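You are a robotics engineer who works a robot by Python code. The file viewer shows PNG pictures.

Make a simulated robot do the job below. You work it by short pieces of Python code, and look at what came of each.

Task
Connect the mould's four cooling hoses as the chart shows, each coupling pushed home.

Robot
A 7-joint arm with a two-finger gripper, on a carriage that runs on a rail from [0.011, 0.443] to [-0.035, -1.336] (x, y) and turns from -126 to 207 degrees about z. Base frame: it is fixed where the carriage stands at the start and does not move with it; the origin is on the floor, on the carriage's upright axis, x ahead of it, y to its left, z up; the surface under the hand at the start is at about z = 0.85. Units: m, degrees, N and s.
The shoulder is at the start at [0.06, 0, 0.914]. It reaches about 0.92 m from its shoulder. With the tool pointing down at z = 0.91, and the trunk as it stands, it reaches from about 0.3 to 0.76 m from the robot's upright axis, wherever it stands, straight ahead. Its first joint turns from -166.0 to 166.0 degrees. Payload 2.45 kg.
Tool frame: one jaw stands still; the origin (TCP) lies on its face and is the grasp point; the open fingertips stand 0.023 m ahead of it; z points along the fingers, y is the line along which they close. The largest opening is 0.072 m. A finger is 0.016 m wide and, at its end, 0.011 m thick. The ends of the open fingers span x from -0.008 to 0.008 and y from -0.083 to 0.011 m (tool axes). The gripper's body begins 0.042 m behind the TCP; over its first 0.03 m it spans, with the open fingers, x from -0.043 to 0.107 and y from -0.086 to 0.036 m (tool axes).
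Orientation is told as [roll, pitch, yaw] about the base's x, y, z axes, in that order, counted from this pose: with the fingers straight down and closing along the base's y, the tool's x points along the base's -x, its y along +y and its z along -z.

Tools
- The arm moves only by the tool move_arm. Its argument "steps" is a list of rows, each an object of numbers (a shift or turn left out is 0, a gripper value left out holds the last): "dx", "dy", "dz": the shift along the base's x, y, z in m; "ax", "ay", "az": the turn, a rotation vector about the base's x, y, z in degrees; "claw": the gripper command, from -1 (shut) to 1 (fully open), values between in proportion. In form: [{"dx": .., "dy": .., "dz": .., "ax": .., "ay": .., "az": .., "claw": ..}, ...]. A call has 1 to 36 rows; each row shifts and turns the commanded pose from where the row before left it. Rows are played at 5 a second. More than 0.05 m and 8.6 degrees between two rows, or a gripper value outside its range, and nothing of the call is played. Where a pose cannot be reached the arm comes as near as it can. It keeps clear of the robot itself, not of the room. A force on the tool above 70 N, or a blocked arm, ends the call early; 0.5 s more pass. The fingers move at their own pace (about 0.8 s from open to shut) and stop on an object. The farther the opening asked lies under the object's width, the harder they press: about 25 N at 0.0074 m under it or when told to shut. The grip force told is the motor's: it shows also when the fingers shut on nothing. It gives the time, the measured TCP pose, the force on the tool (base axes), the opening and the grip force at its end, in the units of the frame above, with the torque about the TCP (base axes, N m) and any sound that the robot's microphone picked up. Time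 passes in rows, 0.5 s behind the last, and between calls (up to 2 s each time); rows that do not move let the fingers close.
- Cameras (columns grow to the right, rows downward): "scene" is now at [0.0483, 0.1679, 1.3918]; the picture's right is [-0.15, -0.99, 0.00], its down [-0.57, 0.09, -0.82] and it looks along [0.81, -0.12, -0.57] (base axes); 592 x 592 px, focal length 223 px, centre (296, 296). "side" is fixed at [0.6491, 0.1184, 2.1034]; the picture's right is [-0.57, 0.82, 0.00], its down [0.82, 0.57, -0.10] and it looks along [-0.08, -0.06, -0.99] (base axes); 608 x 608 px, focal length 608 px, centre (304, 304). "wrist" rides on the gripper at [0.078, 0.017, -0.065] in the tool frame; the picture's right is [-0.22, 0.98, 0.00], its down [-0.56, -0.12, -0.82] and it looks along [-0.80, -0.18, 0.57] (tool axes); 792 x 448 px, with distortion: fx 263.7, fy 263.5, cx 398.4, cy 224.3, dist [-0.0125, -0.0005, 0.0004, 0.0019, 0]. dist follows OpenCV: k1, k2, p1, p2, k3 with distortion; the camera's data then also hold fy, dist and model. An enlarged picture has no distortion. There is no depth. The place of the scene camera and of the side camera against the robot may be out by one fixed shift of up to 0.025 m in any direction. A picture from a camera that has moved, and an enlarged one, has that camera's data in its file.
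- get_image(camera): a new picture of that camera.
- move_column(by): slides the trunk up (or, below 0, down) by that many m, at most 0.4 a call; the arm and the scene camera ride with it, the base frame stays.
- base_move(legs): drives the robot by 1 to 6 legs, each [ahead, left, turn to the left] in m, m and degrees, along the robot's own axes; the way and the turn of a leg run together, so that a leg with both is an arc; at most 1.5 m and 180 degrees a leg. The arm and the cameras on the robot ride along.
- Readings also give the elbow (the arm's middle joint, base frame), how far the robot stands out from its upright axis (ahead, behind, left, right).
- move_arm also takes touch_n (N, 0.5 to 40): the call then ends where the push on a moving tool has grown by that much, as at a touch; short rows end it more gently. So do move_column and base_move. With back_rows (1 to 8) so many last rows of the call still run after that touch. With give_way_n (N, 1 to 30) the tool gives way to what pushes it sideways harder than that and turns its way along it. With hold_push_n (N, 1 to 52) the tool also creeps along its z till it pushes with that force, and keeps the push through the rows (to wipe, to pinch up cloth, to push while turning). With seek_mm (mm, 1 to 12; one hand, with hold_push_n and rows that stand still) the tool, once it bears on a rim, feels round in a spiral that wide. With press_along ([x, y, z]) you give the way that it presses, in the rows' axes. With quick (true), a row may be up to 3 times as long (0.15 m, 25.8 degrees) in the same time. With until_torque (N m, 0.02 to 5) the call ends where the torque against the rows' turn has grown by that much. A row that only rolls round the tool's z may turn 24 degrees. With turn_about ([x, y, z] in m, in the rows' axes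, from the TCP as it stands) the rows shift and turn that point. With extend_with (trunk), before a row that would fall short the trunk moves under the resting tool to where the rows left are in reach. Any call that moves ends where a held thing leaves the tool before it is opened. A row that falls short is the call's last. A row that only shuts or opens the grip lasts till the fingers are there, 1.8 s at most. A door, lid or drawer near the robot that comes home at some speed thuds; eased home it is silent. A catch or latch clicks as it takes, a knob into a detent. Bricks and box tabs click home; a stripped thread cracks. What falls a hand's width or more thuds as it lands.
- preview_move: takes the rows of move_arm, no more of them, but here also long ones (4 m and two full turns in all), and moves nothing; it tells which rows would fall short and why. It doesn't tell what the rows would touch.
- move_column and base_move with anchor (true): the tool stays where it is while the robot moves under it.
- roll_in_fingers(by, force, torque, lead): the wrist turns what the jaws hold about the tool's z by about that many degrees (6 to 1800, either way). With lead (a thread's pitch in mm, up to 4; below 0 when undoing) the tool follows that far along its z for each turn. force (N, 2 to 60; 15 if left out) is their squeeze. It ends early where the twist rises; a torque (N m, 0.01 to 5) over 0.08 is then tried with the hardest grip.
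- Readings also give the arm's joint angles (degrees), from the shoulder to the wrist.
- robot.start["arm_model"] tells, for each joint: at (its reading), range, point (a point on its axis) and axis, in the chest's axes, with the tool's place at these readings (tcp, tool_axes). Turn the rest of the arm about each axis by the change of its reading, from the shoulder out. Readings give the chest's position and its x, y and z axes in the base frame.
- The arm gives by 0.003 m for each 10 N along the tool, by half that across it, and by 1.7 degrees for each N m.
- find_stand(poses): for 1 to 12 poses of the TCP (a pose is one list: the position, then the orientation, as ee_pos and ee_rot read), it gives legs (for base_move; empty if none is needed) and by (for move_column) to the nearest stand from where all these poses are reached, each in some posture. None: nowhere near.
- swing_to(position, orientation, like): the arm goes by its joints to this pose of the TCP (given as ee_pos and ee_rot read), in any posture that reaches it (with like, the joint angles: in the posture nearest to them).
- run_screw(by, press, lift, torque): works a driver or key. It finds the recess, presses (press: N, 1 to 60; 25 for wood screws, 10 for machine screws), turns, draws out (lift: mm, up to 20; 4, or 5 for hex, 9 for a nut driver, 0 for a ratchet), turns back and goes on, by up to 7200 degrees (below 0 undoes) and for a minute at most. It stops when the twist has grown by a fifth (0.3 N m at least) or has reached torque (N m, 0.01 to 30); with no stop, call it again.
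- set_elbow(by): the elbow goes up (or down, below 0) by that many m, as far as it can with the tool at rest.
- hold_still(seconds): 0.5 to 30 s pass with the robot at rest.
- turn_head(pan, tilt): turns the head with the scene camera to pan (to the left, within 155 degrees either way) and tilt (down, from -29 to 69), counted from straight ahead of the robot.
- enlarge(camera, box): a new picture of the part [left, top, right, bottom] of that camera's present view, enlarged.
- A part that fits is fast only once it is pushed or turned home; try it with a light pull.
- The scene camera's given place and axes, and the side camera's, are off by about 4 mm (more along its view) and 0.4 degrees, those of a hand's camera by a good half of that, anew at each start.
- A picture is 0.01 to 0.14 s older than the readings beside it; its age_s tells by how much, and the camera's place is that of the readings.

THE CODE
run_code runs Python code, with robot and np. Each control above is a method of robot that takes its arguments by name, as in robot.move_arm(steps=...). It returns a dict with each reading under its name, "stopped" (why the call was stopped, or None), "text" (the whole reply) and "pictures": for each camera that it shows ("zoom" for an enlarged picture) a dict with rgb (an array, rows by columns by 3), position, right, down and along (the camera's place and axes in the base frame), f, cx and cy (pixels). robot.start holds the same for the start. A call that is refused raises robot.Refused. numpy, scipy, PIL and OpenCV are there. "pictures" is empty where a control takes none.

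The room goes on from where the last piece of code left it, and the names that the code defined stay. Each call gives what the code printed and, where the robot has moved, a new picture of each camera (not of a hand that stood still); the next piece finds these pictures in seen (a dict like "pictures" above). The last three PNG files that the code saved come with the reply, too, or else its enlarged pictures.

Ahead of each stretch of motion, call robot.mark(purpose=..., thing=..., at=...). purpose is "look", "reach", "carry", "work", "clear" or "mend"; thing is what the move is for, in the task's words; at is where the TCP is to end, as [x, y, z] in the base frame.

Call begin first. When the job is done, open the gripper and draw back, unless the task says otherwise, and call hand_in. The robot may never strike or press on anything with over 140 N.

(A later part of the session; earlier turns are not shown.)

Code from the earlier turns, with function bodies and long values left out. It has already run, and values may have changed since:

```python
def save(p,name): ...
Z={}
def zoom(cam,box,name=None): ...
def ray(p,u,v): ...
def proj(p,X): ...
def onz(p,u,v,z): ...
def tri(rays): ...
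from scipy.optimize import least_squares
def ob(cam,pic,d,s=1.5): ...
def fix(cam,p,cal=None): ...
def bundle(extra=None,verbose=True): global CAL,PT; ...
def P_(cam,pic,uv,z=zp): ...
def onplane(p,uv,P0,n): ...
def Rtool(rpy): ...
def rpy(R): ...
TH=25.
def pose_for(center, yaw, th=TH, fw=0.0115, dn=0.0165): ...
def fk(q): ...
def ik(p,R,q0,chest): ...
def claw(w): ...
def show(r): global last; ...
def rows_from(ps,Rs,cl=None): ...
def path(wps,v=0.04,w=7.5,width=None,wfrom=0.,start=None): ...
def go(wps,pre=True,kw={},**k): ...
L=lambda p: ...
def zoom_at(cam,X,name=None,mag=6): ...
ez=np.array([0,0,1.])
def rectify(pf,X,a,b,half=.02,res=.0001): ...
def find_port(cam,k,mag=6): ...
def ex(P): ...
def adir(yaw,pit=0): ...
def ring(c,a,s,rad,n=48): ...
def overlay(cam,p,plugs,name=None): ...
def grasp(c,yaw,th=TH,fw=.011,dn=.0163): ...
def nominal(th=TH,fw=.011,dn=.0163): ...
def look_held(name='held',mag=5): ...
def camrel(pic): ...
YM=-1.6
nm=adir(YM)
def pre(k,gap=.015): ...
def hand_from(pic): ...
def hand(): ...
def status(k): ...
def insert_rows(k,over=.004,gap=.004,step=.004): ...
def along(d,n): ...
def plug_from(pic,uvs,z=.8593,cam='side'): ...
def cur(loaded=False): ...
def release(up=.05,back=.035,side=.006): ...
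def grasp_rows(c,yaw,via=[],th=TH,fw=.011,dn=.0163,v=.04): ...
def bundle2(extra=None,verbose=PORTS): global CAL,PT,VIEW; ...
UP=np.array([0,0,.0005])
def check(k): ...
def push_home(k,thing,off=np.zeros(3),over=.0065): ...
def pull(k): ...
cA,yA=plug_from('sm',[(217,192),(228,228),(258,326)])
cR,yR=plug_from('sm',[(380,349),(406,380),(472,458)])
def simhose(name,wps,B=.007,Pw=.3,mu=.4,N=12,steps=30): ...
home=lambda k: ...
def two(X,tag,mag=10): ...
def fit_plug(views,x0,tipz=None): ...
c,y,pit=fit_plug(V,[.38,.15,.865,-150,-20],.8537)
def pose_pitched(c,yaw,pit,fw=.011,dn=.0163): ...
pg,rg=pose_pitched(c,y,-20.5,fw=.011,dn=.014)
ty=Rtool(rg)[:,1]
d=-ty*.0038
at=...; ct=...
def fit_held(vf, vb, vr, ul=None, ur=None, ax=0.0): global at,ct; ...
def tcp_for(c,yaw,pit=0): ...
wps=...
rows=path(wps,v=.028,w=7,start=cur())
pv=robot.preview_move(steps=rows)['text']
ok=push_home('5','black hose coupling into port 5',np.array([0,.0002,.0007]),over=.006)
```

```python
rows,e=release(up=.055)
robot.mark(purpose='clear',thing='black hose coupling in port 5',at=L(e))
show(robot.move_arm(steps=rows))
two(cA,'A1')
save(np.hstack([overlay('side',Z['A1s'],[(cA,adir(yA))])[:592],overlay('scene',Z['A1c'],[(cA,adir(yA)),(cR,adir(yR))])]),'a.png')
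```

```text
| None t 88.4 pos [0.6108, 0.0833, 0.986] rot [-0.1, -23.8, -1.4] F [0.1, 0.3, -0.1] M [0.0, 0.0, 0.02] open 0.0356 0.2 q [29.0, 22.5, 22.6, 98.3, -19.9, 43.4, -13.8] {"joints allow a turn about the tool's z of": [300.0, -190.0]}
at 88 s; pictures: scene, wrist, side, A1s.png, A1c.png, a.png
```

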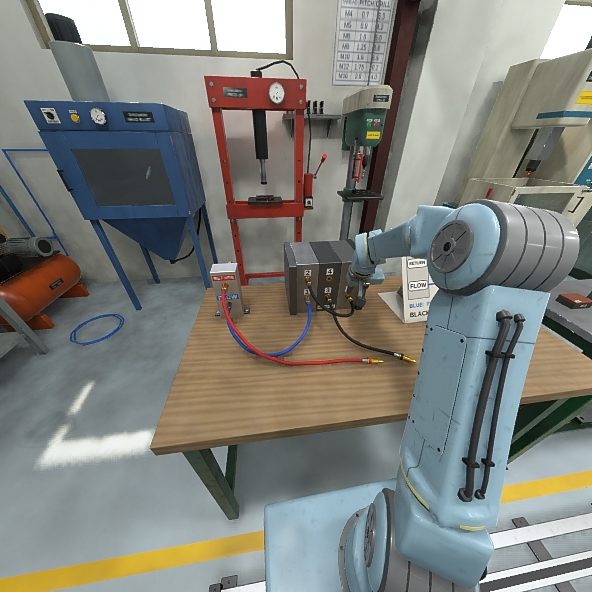

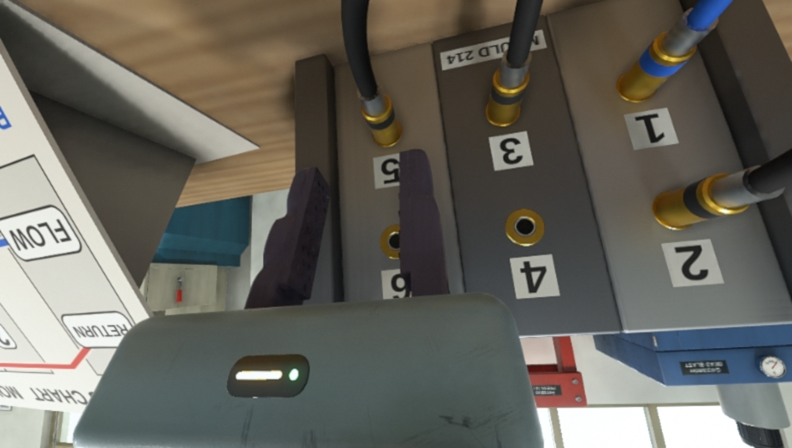

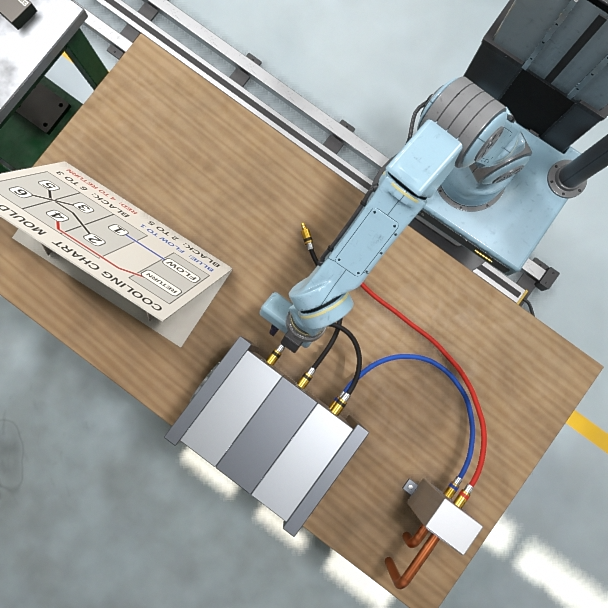

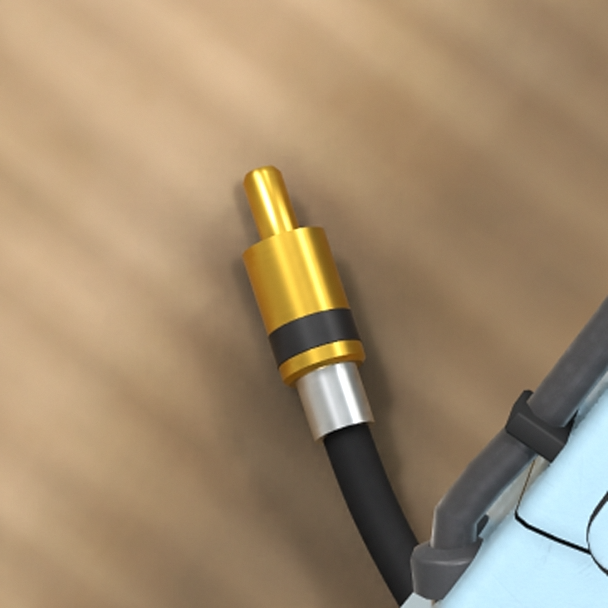

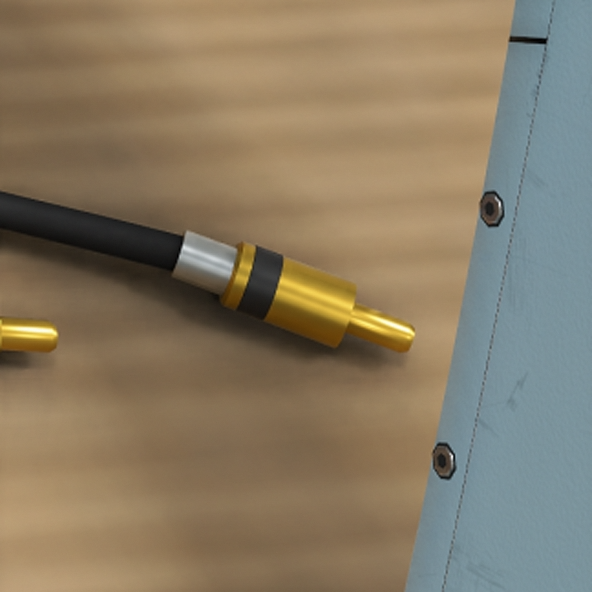

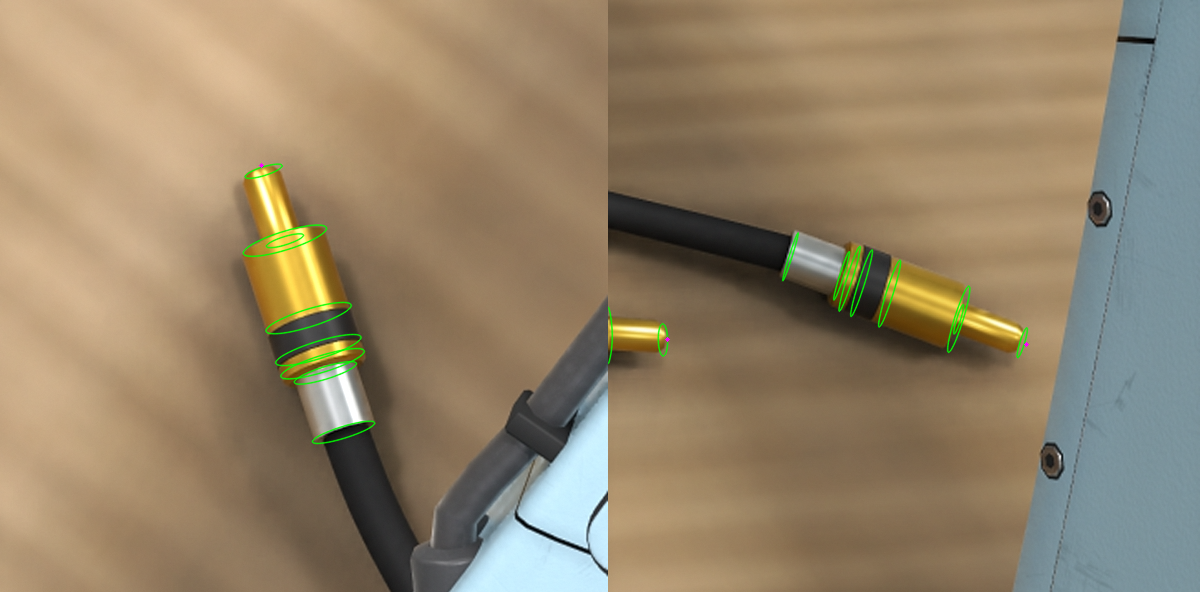

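```python
cA[2]=.859
rows,pg=grasp_rows(cA+[.0003,.0003,0],yA,via=[((.51,.03,1.0),[0,-TH,-60]),((.435,-.012,.955),[0,-TH,-118])])
pv=robot.preview_move(steps=rows)['text']; print(len(rows),pv)
if pv.startswith('every'):
    robot.mark(purpose='reach',thing='free coupling of the black hose from port 3',at=L(pg))
    r=show(robot.move_arm(steps=rows)); print(pg,cur())
    ct,at=nominal(dn=.0166); look_held('a')
    wps=[tcp_for((.445,-.028,.915),-100,4),tcp_for((.53,-.015,.975),-55,4),tcp_for((.593,.042,.991),-17),tcp_for(pre('6',.016)+UP,YM)]
    rows=path(wps,v=.028,w=7,start=cur()); pv=robot.preview_move(steps=rows)['text']; print(len(rows),pv)
    if pv.startswith('every') and not r['stopped'] and .015<r['opening']<.0185:
        robot.mark(purpose='carry',thing='black hose coupling to port 6',at=L(wps[-1][0]))
        show(robot.move_arm(steps=rows)); check('6')
```

```text
24 every row is in reach
| None t 93.7 pos [0.4299, -0.0211, 0.875] rot [0.0, -25.2, -128.5] F [-0.5, 0.6, -0.7] M [-0.01, 0.02, 0.01] open 0.0163 24.4 q [10.3, 25.2, -11.9, 116.1, -40.7, 58.1, 109.8] {'mean force': [0.26, -0.19, 0.05], "joints allow a turn about the tool's z of": [220.0, -300.0]}
[ 0.4305 -0.0203  0.8753] (array([ 0.4298, -0.021 ,  0.8749]), array([  -0.0129,  -25.2202, -128.4804]))
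22 every row is in reach
| None t 98.6 pos [0.6167, 0.0763, 1.0082] rot [-0.2, -24.7, -1.4] F [0.5, -0.9, -0.7] M [-0.02, -0.04, 0.01] open 0.0167 24.7 q [32.1, 22.5, 26.2, 95.1, -22.0, 46.6, -14.4] {"joints allow a turn about the tool's z of": [300.0, -180.0]}
6 shoulder gap mm 30.9 tip lateral -0.9 up 2.6 yaw 0.2 pitch -0.1
at 99 s; pictures: scene, wrist, side, a.png, held.png, b.png
```

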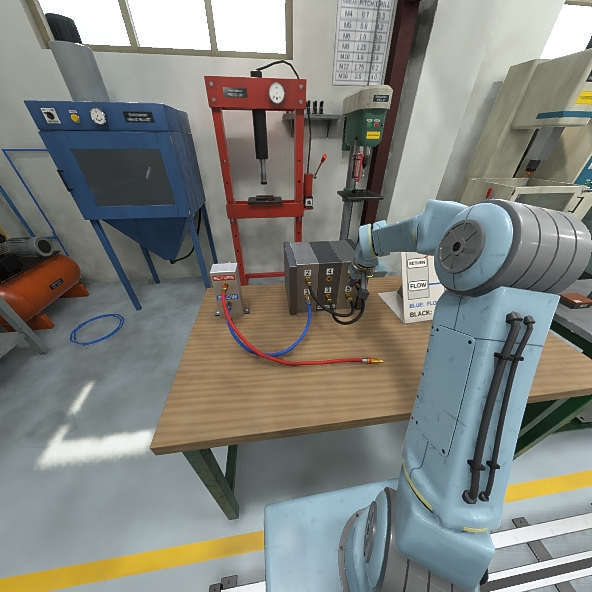

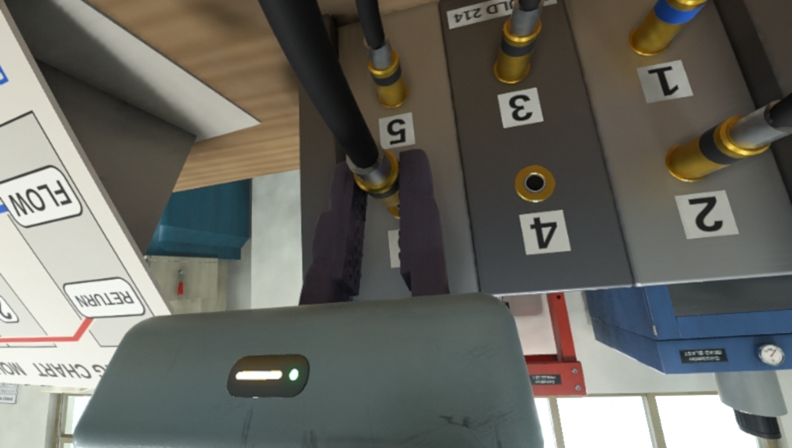

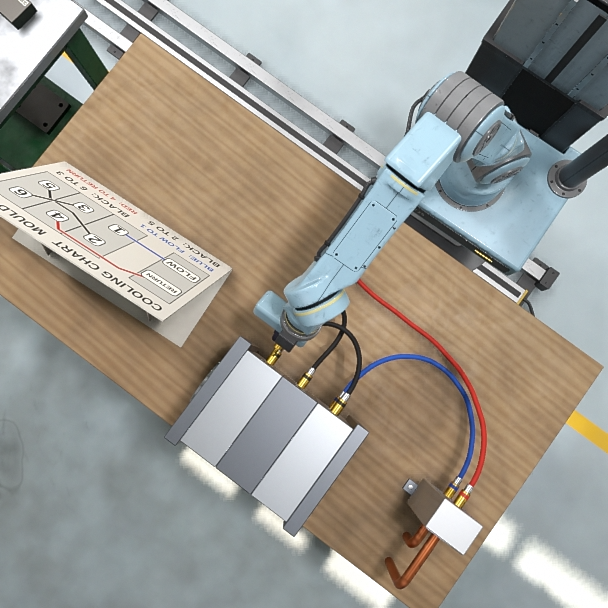

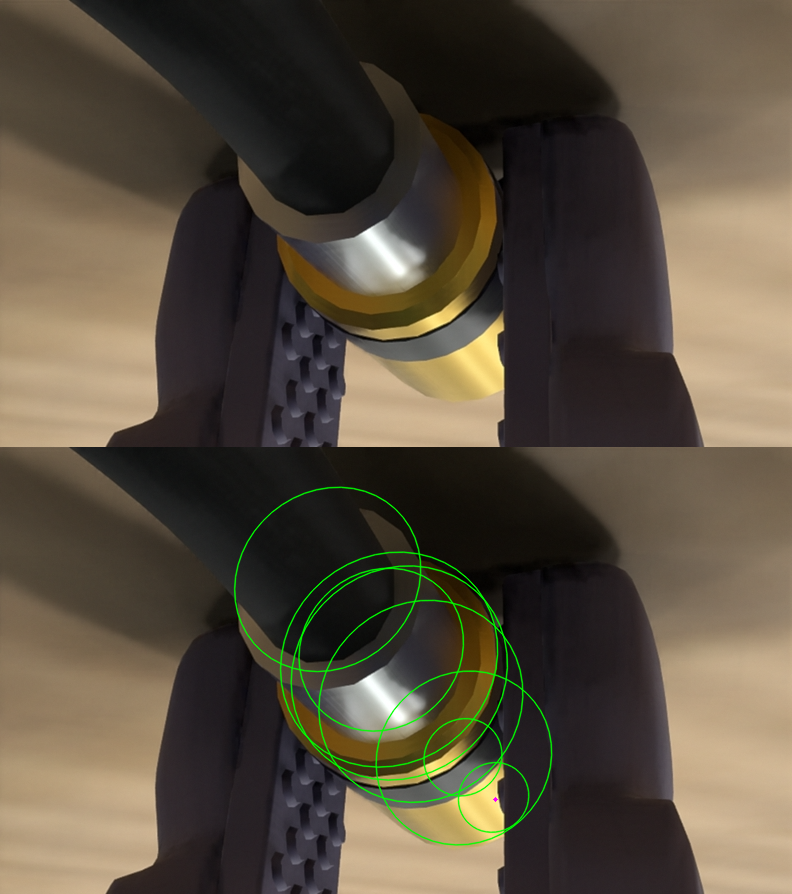

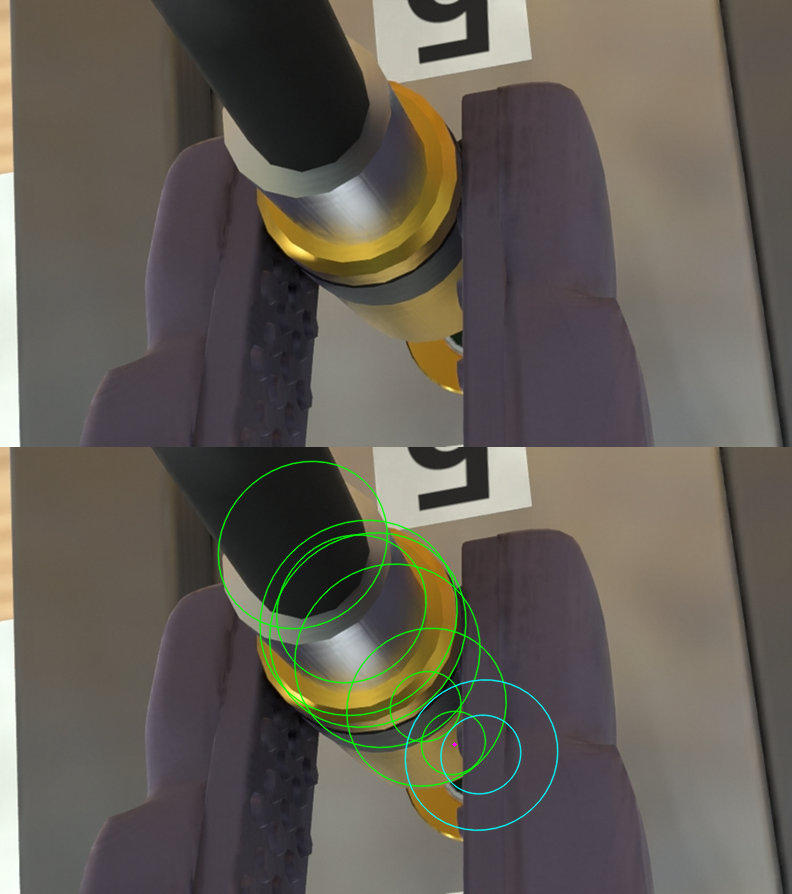

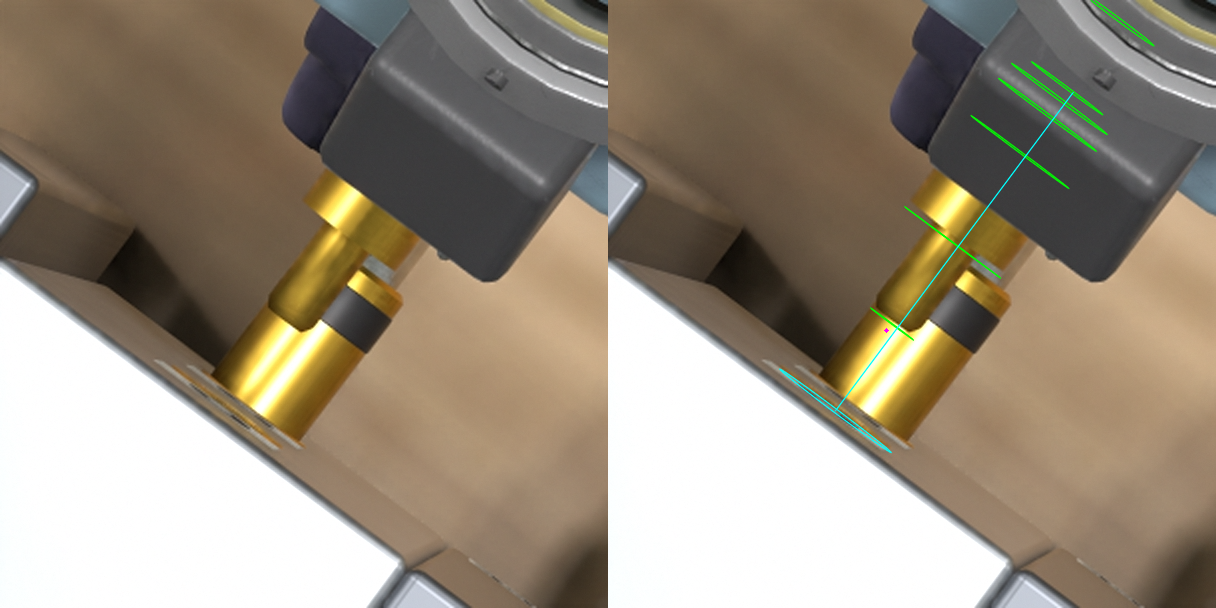

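```python
fit_held(197,305,342,223,391); status('6')
ok=push_home('6','black hose coupling into port 6',np.array([0,-.0002,.0013]),over=.0075); print(ok)
check('6')
```

```text
dn,pitch,lat [ 0.0159 -1.4457 -0.0082] [-0.2  0.7 -0.5 -0. ]
6 shoulder gap mm 30.9 tip lateral -0.6 up 2.5 yaw 0.2 pitch -1.5
| None t 100.8 pos [0.6476, 0.075, 1.0058] rot [0.1, -25.7, -1.9] F [-18.9, 0.1, -0.6] M [-0.01, 0.22, -0.16] open 0.0166 25.0 q [29.1, 26.6, 24.6, 89.0, -23.9, 47.9, -12.9] {"joints allow a turn about the tool's z of": [290.0, -180.0], 'heard': 'snap'}
6 shoulder gap mm -1.4 tip lateral 0.1 up -0.1 yaw -0.3 pitch -0.5
| None t 101.7 pos [0.6476, 0.0762, 1.0046] rot [-0.1, -26.9, -1.6] F [10.4, -4.6, 0.5] M [-0.07, -0.17, -0.04] open 0.0165 25.0 q [29.5, 25.9, 24.8, 90.5, -23.2, 45.6, -12.6] {'mean force': [10.55, -4.18, 0.11], "joints allow a turn about the tool's z of": [300.0, -180.0]}
6 shoulder gap mm -0.7 tip lateral 0.8 up 0.6 yaw -0.1 pitch 0.5
True
6 shoulder gap mm -0.7 tip lateral 0.8 up 0.6 yaw -0.1 pitch 0.5
at 102 s; pictures: scene, wrist, side, held.png, b.png
```

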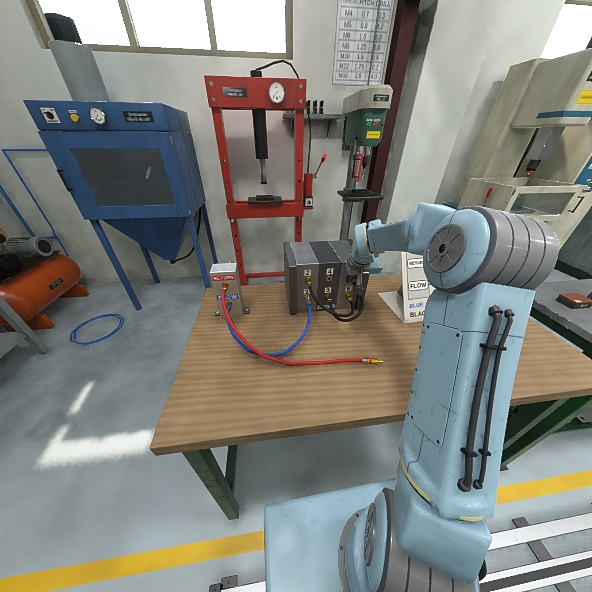

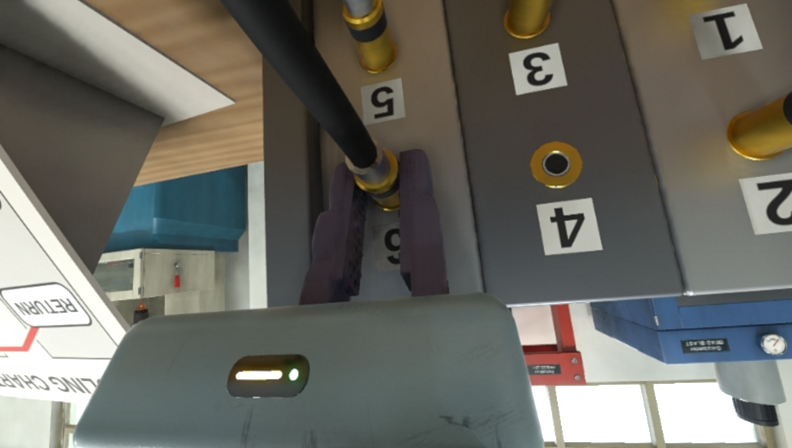

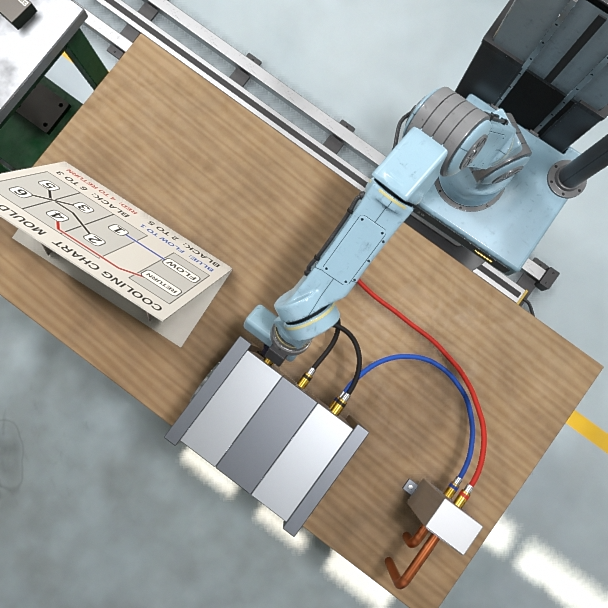

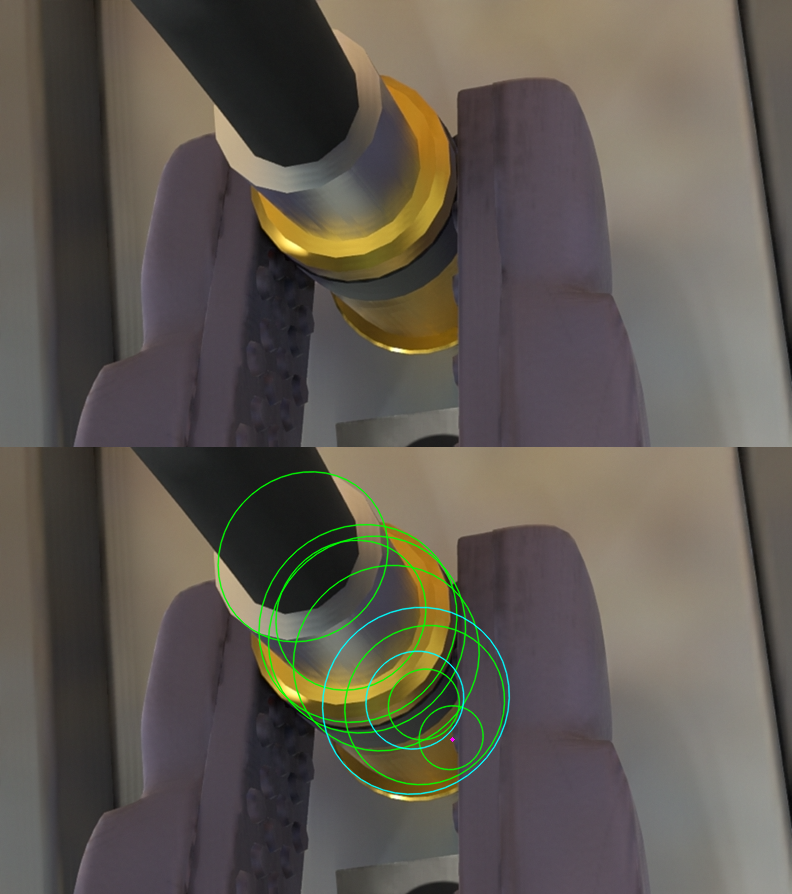

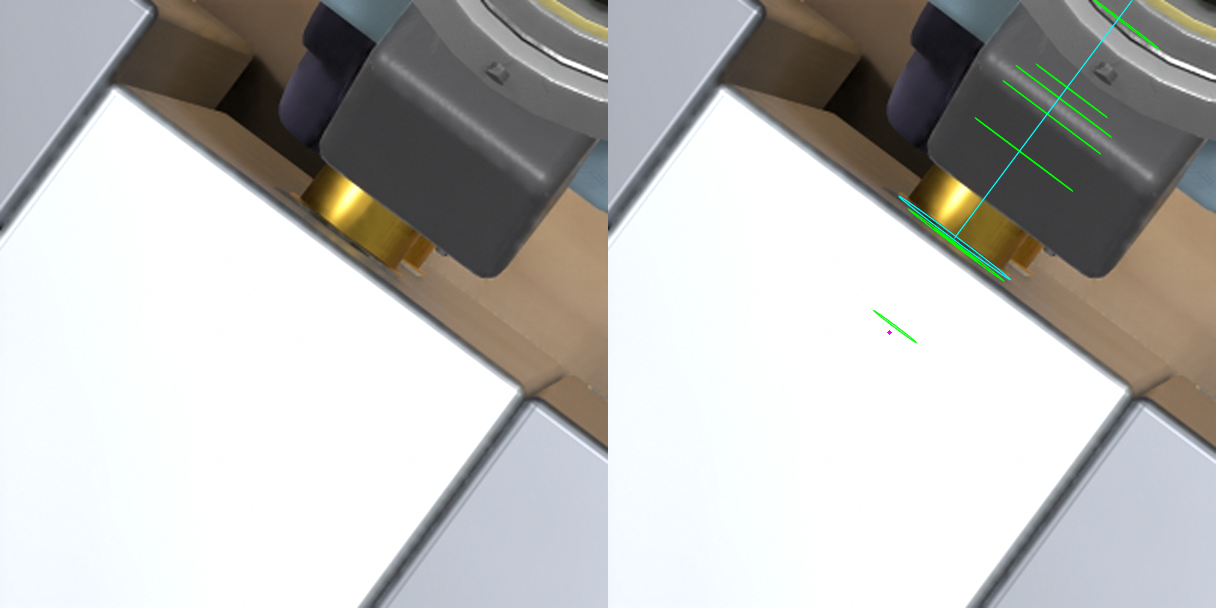

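```python
rows,e=release(up=.055)
robot.mark(purpose='clear',thing='black hose coupling in port 6',at=L(e))
show(robot.move_arm(steps=rows))
z=zoom_at('scene',cR,mag=11); overlay('scene',z,[(cR,adir(yR))],'a')
cR[2]=.859
rows,pg=grasp_rows(cR+[.0003,.0003,0],yR,via=[((.50,.075,1.06),[0,-TH,-55]),((.44,.08,.98),[0,-TH,-98])])
pv=robot.preview_move(steps=rows)['text']; print(len(rows),pv)
zoom('scene',[280,245,385,350],'b')
```

```text
| None t 103.3 pos [0.6108, 0.0843, 1.0601] rot [-0.1, -26.5, -1.7] F [0.6, -0.3, 0.2] M [0.0, -0.01, 0.02] open 0.0356 0.0 q [31.9, 18.6, 26.3, 91.4, -21.2, 53.0, -17.2] {"joints allow a turn about the tool's z of": [300.0, -180.0]}
22 every row is in reach
at 103 s; pictures: scene, wrist, side, a.png, b.png
```

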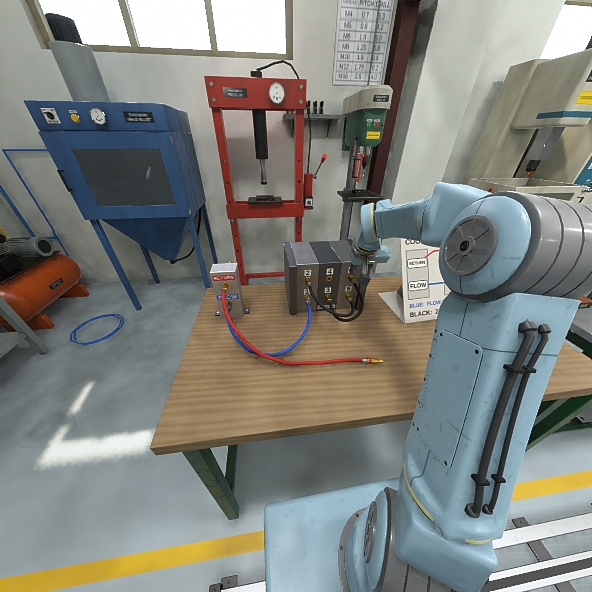

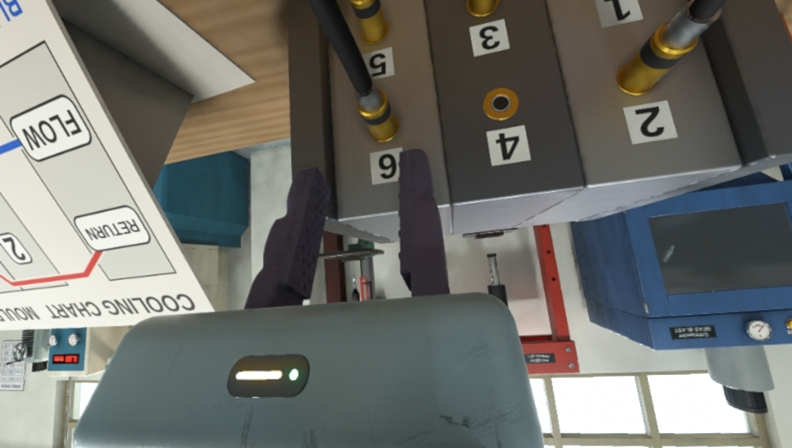

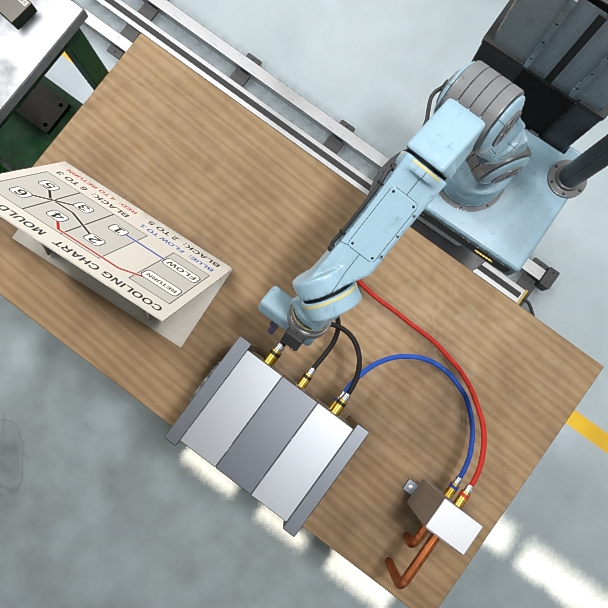

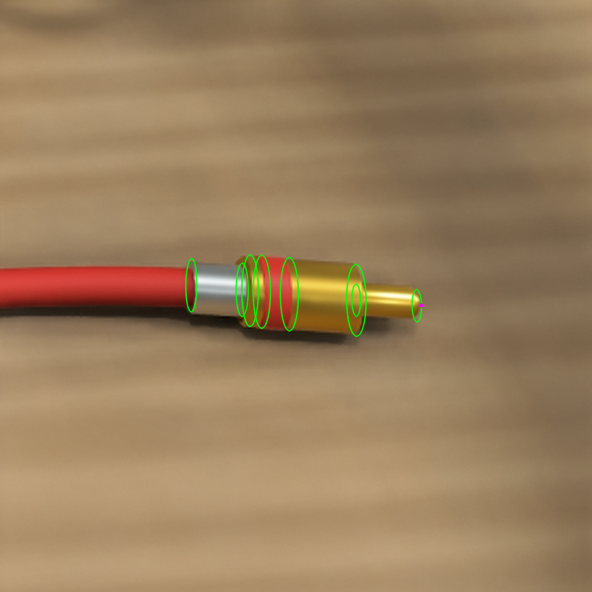

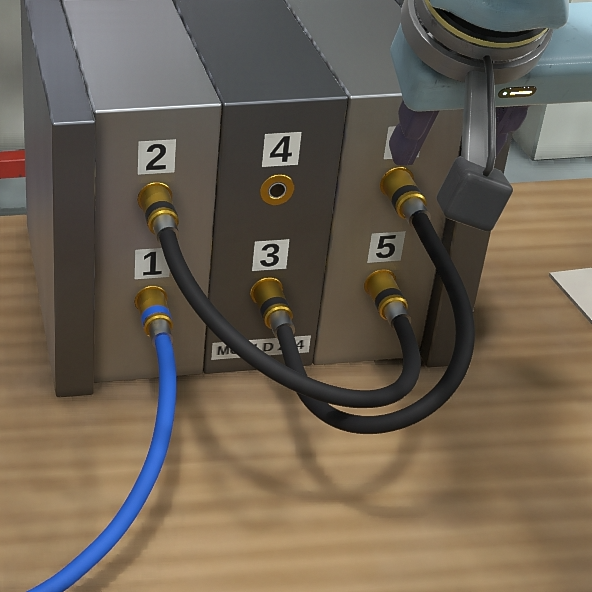

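```python
cR2,yR2=plug_from(z,[(420,302),(357,298),(190,289)],cam='scene')
cc=(cR+cR2)/2; cc[2]=.859
rows,pg=grasp_rows(cc,yR2,via=[((.50,.075,1.06),[0,-TH,-55]),((.44,.08,.98),[0,-TH,-96])])
pv=robot.preview_move(steps=rows)['text']; print(len(rows),pv)
if pv.startswith('every'):
    robot.mark(purpose='reach',thing='free coupling of the red hose',at=L(pg))
    r=show(robot.move_arm(steps=rows)); print(pg,cur())
    ct,at=nominal(dn=.0166); look_held('a')
    wps=[tcp_for((.437,.083,.945),-88),tcp_for((.50,.108,1.0),-50),tcp_for((.578,.135,.995),-15),tcp_for(pre('4',.016)+UP,YM)]
    rows=path(wps,v=.028,w=7,start=cur()); pv=robot.preview_move(steps=rows)['text']; print(len(rows),pv)
    if pv.startswith('every') and not r['stopped'] and .015<r['opening']<.0185:
        robot.mark(purpose='carry',thing='red hose coupling to port 4',at=L(wps[-1][0]))
        show(robot.move_arm(steps=rows)); check('4')
```

```text
plug [0.4208 0.0732 0.8593] -102.8 len 0.05892372498354372
22 every row is in reach
| None t 108.3 pos [0.4327, 0.0797, 0.8751] rot [0.1, -24.8, -102.7] F [0.2, 0.3, 0.3] M [0.03, 0.02, -0.01] open 0.0161 25.4 q [12.6, 19.4, 9.5, 126.1, -54.2, 54.0, 115.7] {'mean force': [-0.29, -0.24, -0.39], "joints allow a turn about the tool's z of": [60.0, -300.0]}
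[0.4321 0.082  0.8753] (array([0.4321, 0.0803, 0.8747]), array([   0.0472,  -24.8343, -102.6482]))
19 every row is in reach
| None t 112.6 pos [0.6192, 0.1535, 1.0039] rot [0.1, -25.1, -1.9] F [-1.2, 0.0, -1.4] M [0.0, -0.02, -0.02] open 0.017 25.0 q [26.3, 21.8, 30.2, 97.6, -30.0, 45.6, 1.4] {"joints allow a turn about the tool's z of": [300.0, -190.0]}
4 shoulder gap mm 31.0 tip lateral 3.0 up -1.0 yaw -0.2 pitch 0.1
at 113 s; pictures: scene, wrist, side, a.png, held.png, b.png
```

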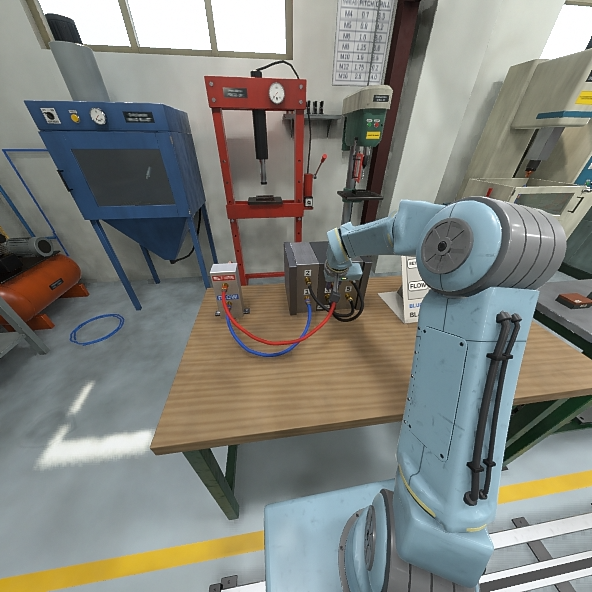

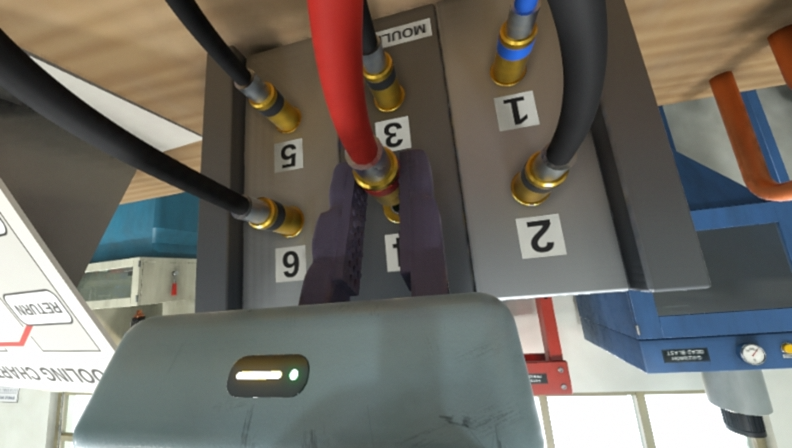

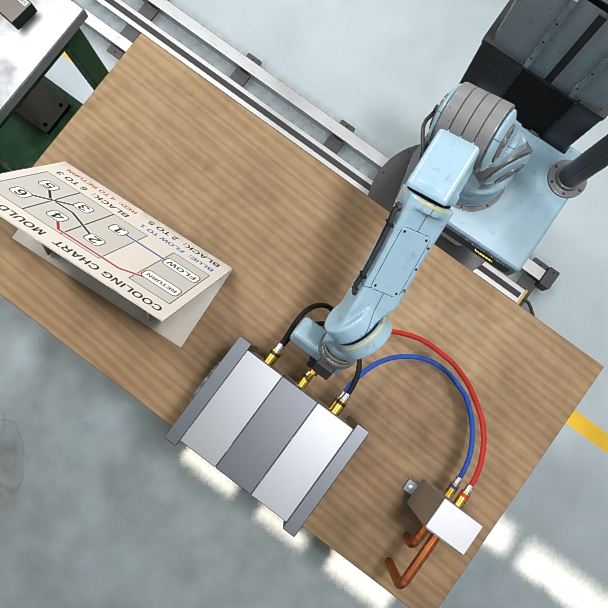

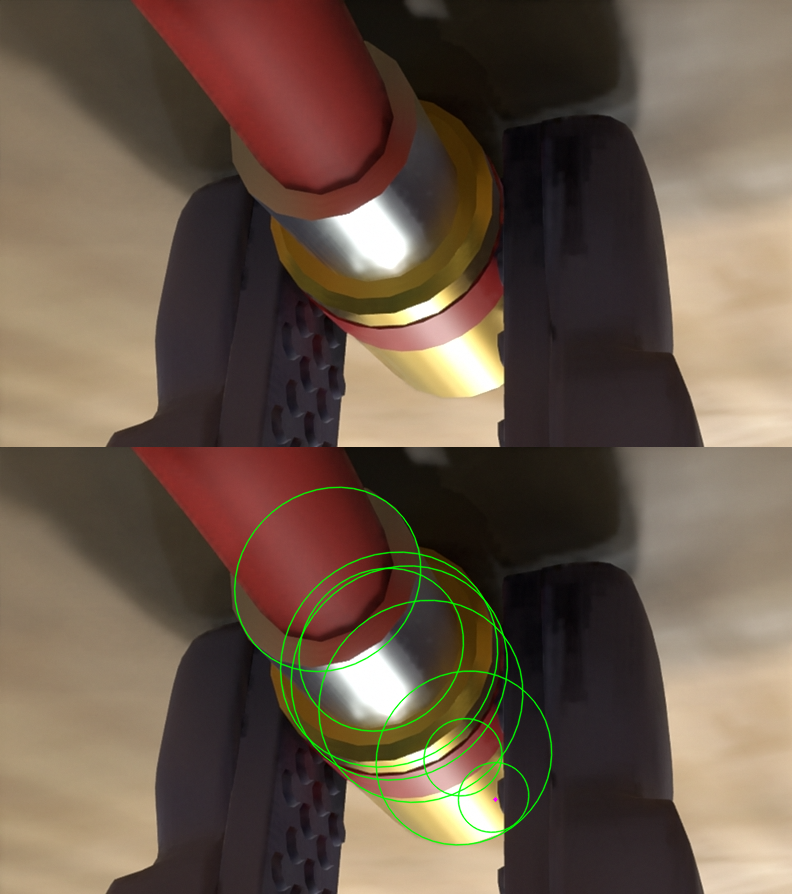

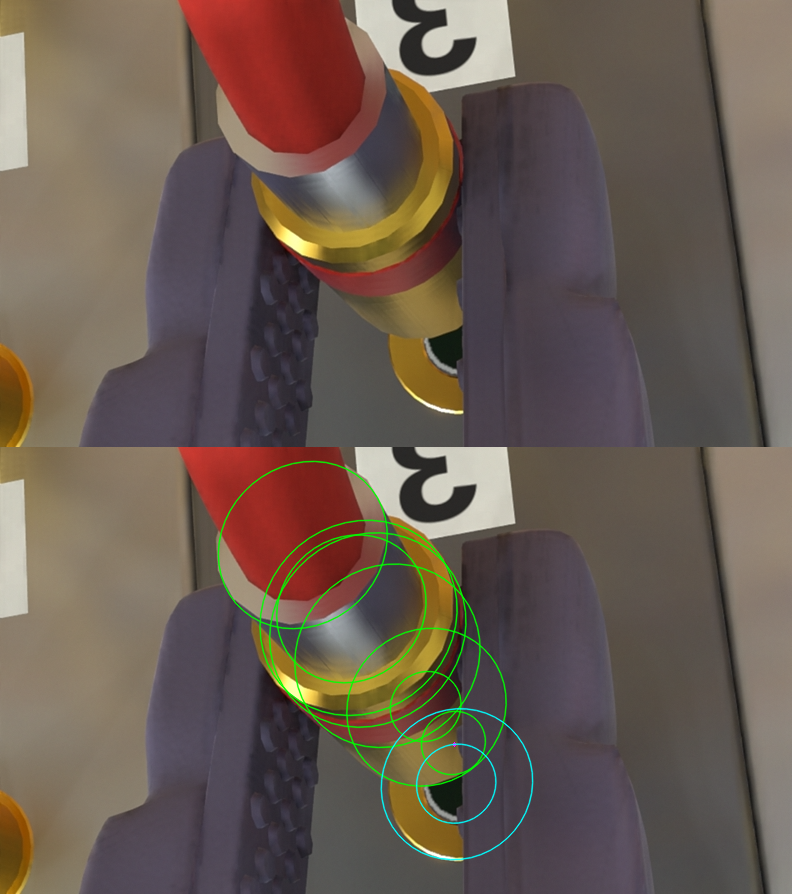

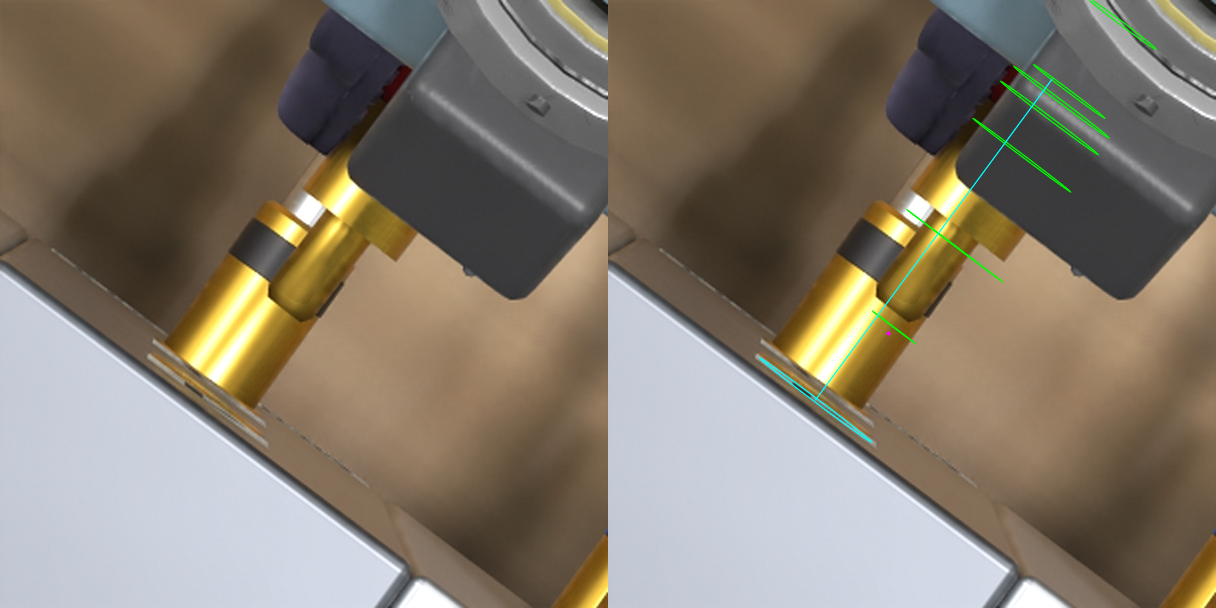

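```python
fit_held(177,296,339,217,387,ax=-.0013); status('4')
ok=push_home('4','red hose coupling into port 4',np.array([0,.0007,.0001]),over=.0078); print(ok)
check('4')
```

```text
dn,pitch,lat [ 0.0163 -0.0536 -0.0081] [-0.4  1.1 -0.8 -0. ]
4 shoulder gap mm 32.3 tip lateral 3.4 up -0.7 yaw -0.2 pitch 0.1
| None t 114.8 pos [0.6513, 0.1507, 1.0072] rot [0.3, -24.1, -2.0] F [-22.8, 3.5, -3.2] M [0.03, 0.3, -0.09] open 0.0162 25.0 q [23.7, 26.9, 28.9, 89.1, -32.4, 51.2, -0.9] {"joints allow a turn about the tool's z of": [290.0, -190.0], 'heard': 'snap'}
4 shoulder gap mm -0.4 tip lateral 0.5 up 1.1 yaw -0.2 pitch -1.0
| None t 115.7 pos [0.6511, 0.1492, 1.006] rot [0.2, -25.3, -1.2] F [9.1, 2.4, -2.7] M [0.1, -0.08, 0.08] open 0.0162 24.7 q [24.4, 26.1, 29.1, 90.7, -31.6, 48.7, -0.7] {'mean force': [9.11, 2.92, -2.58], "joints allow a turn about the tool's z of": [290.0, -190.0]}
4 shoulder gap mm -1.6 tip lateral 0.1 up 0.6 yaw 0.5 pitch 0.3
True
4 shoulder gap mm -1.6 tip lateral 0.1 up 0.6 yaw 0.5 pitch 0.3
at 116 s; pictures: scene, wrist, side, held.png, b.png
```

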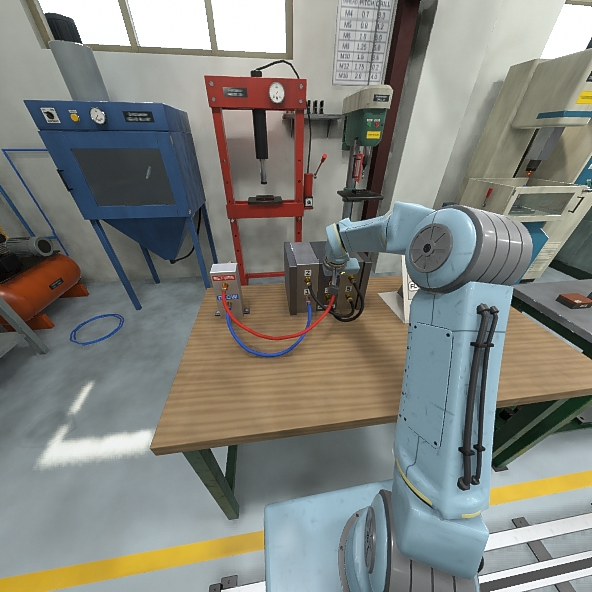

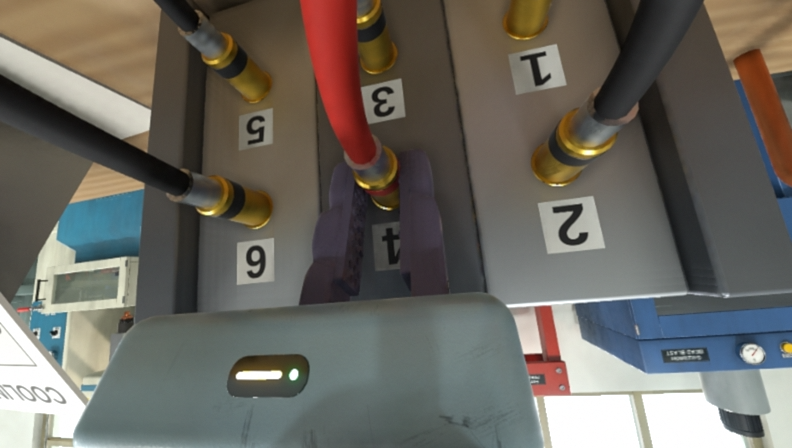

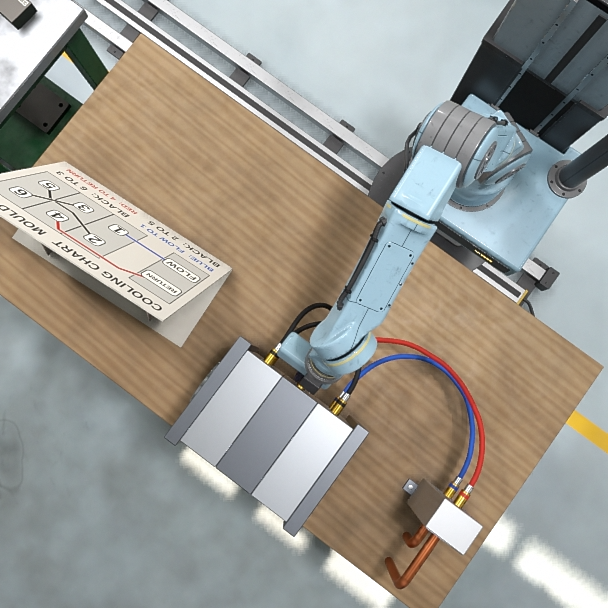

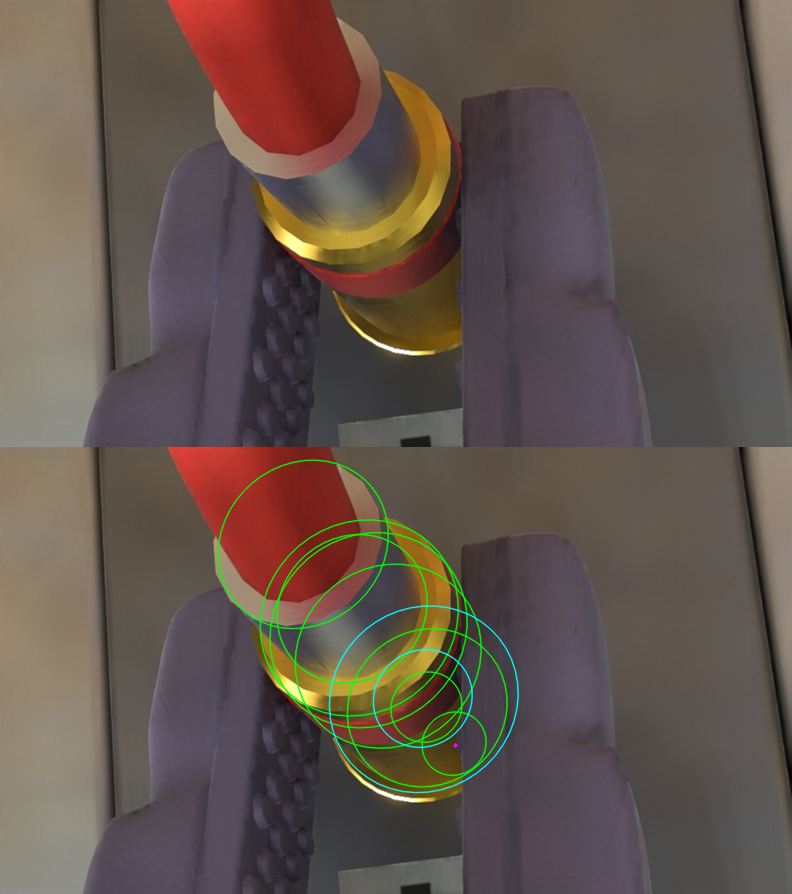

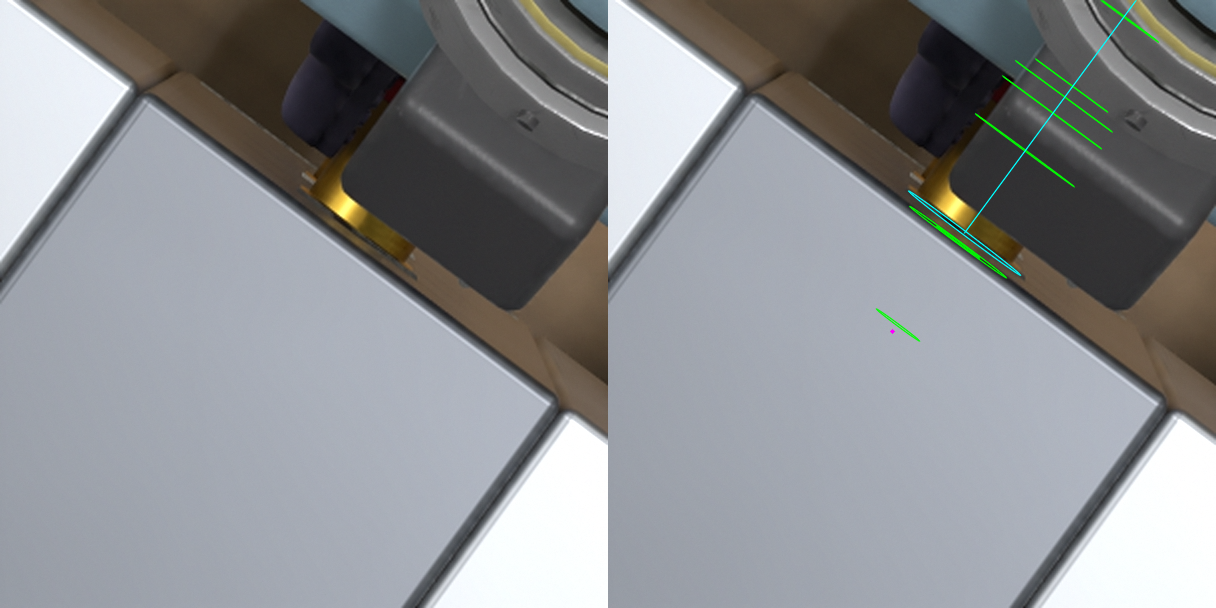

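```python
rows,_=release(); p,r_=cur(); ty=Rtool(r_)[:,1]; e=np.array([.48,.12,1.16])
rows=rows[:2]+path([(p+ez*.055-nm*.035+ty*.004,r_),(e,[0,-10,YM])],start=(p+ty*.003,r_),width=.072,wfrom=.4)
robot.mark(purpose='clear',thing='red hose coupling in port 4',at=L(e))
show(robot.move_arm(steps=rows))
zoom('scene',[200,215,380,395],'a')
z=zoom_at('side',(PT['3']+PT['4'])/2-nm*.03,mag=5); z2=zoom_at('side',(PT['FLOW']+PT['RET'])/2-nm*.02,mag=8)
save(np.hstack([z['rgb'],z2['rgb']]),'b.png')
zoom_at('wrist',(PT['3']+PT['4'])/2,'c',mag=3)
```

```text
| None t 118.6 pos [0.4784, 0.121, 1.1608] rot [-0.5, -9.7, -1.8] F [0.0, 0.7, -0.8] M [-0.02, -0.04, 0.0] open 0.0715 0.1 q [36.0, 3.8, 28.7, 89.3, -28.9, 92.7, -33.2] {"joints allow a turn about the tool's z of": [200.0, -140.0]}
at 119 s; pictures: scene, wrist, side, a.png, b.png, c.png
```

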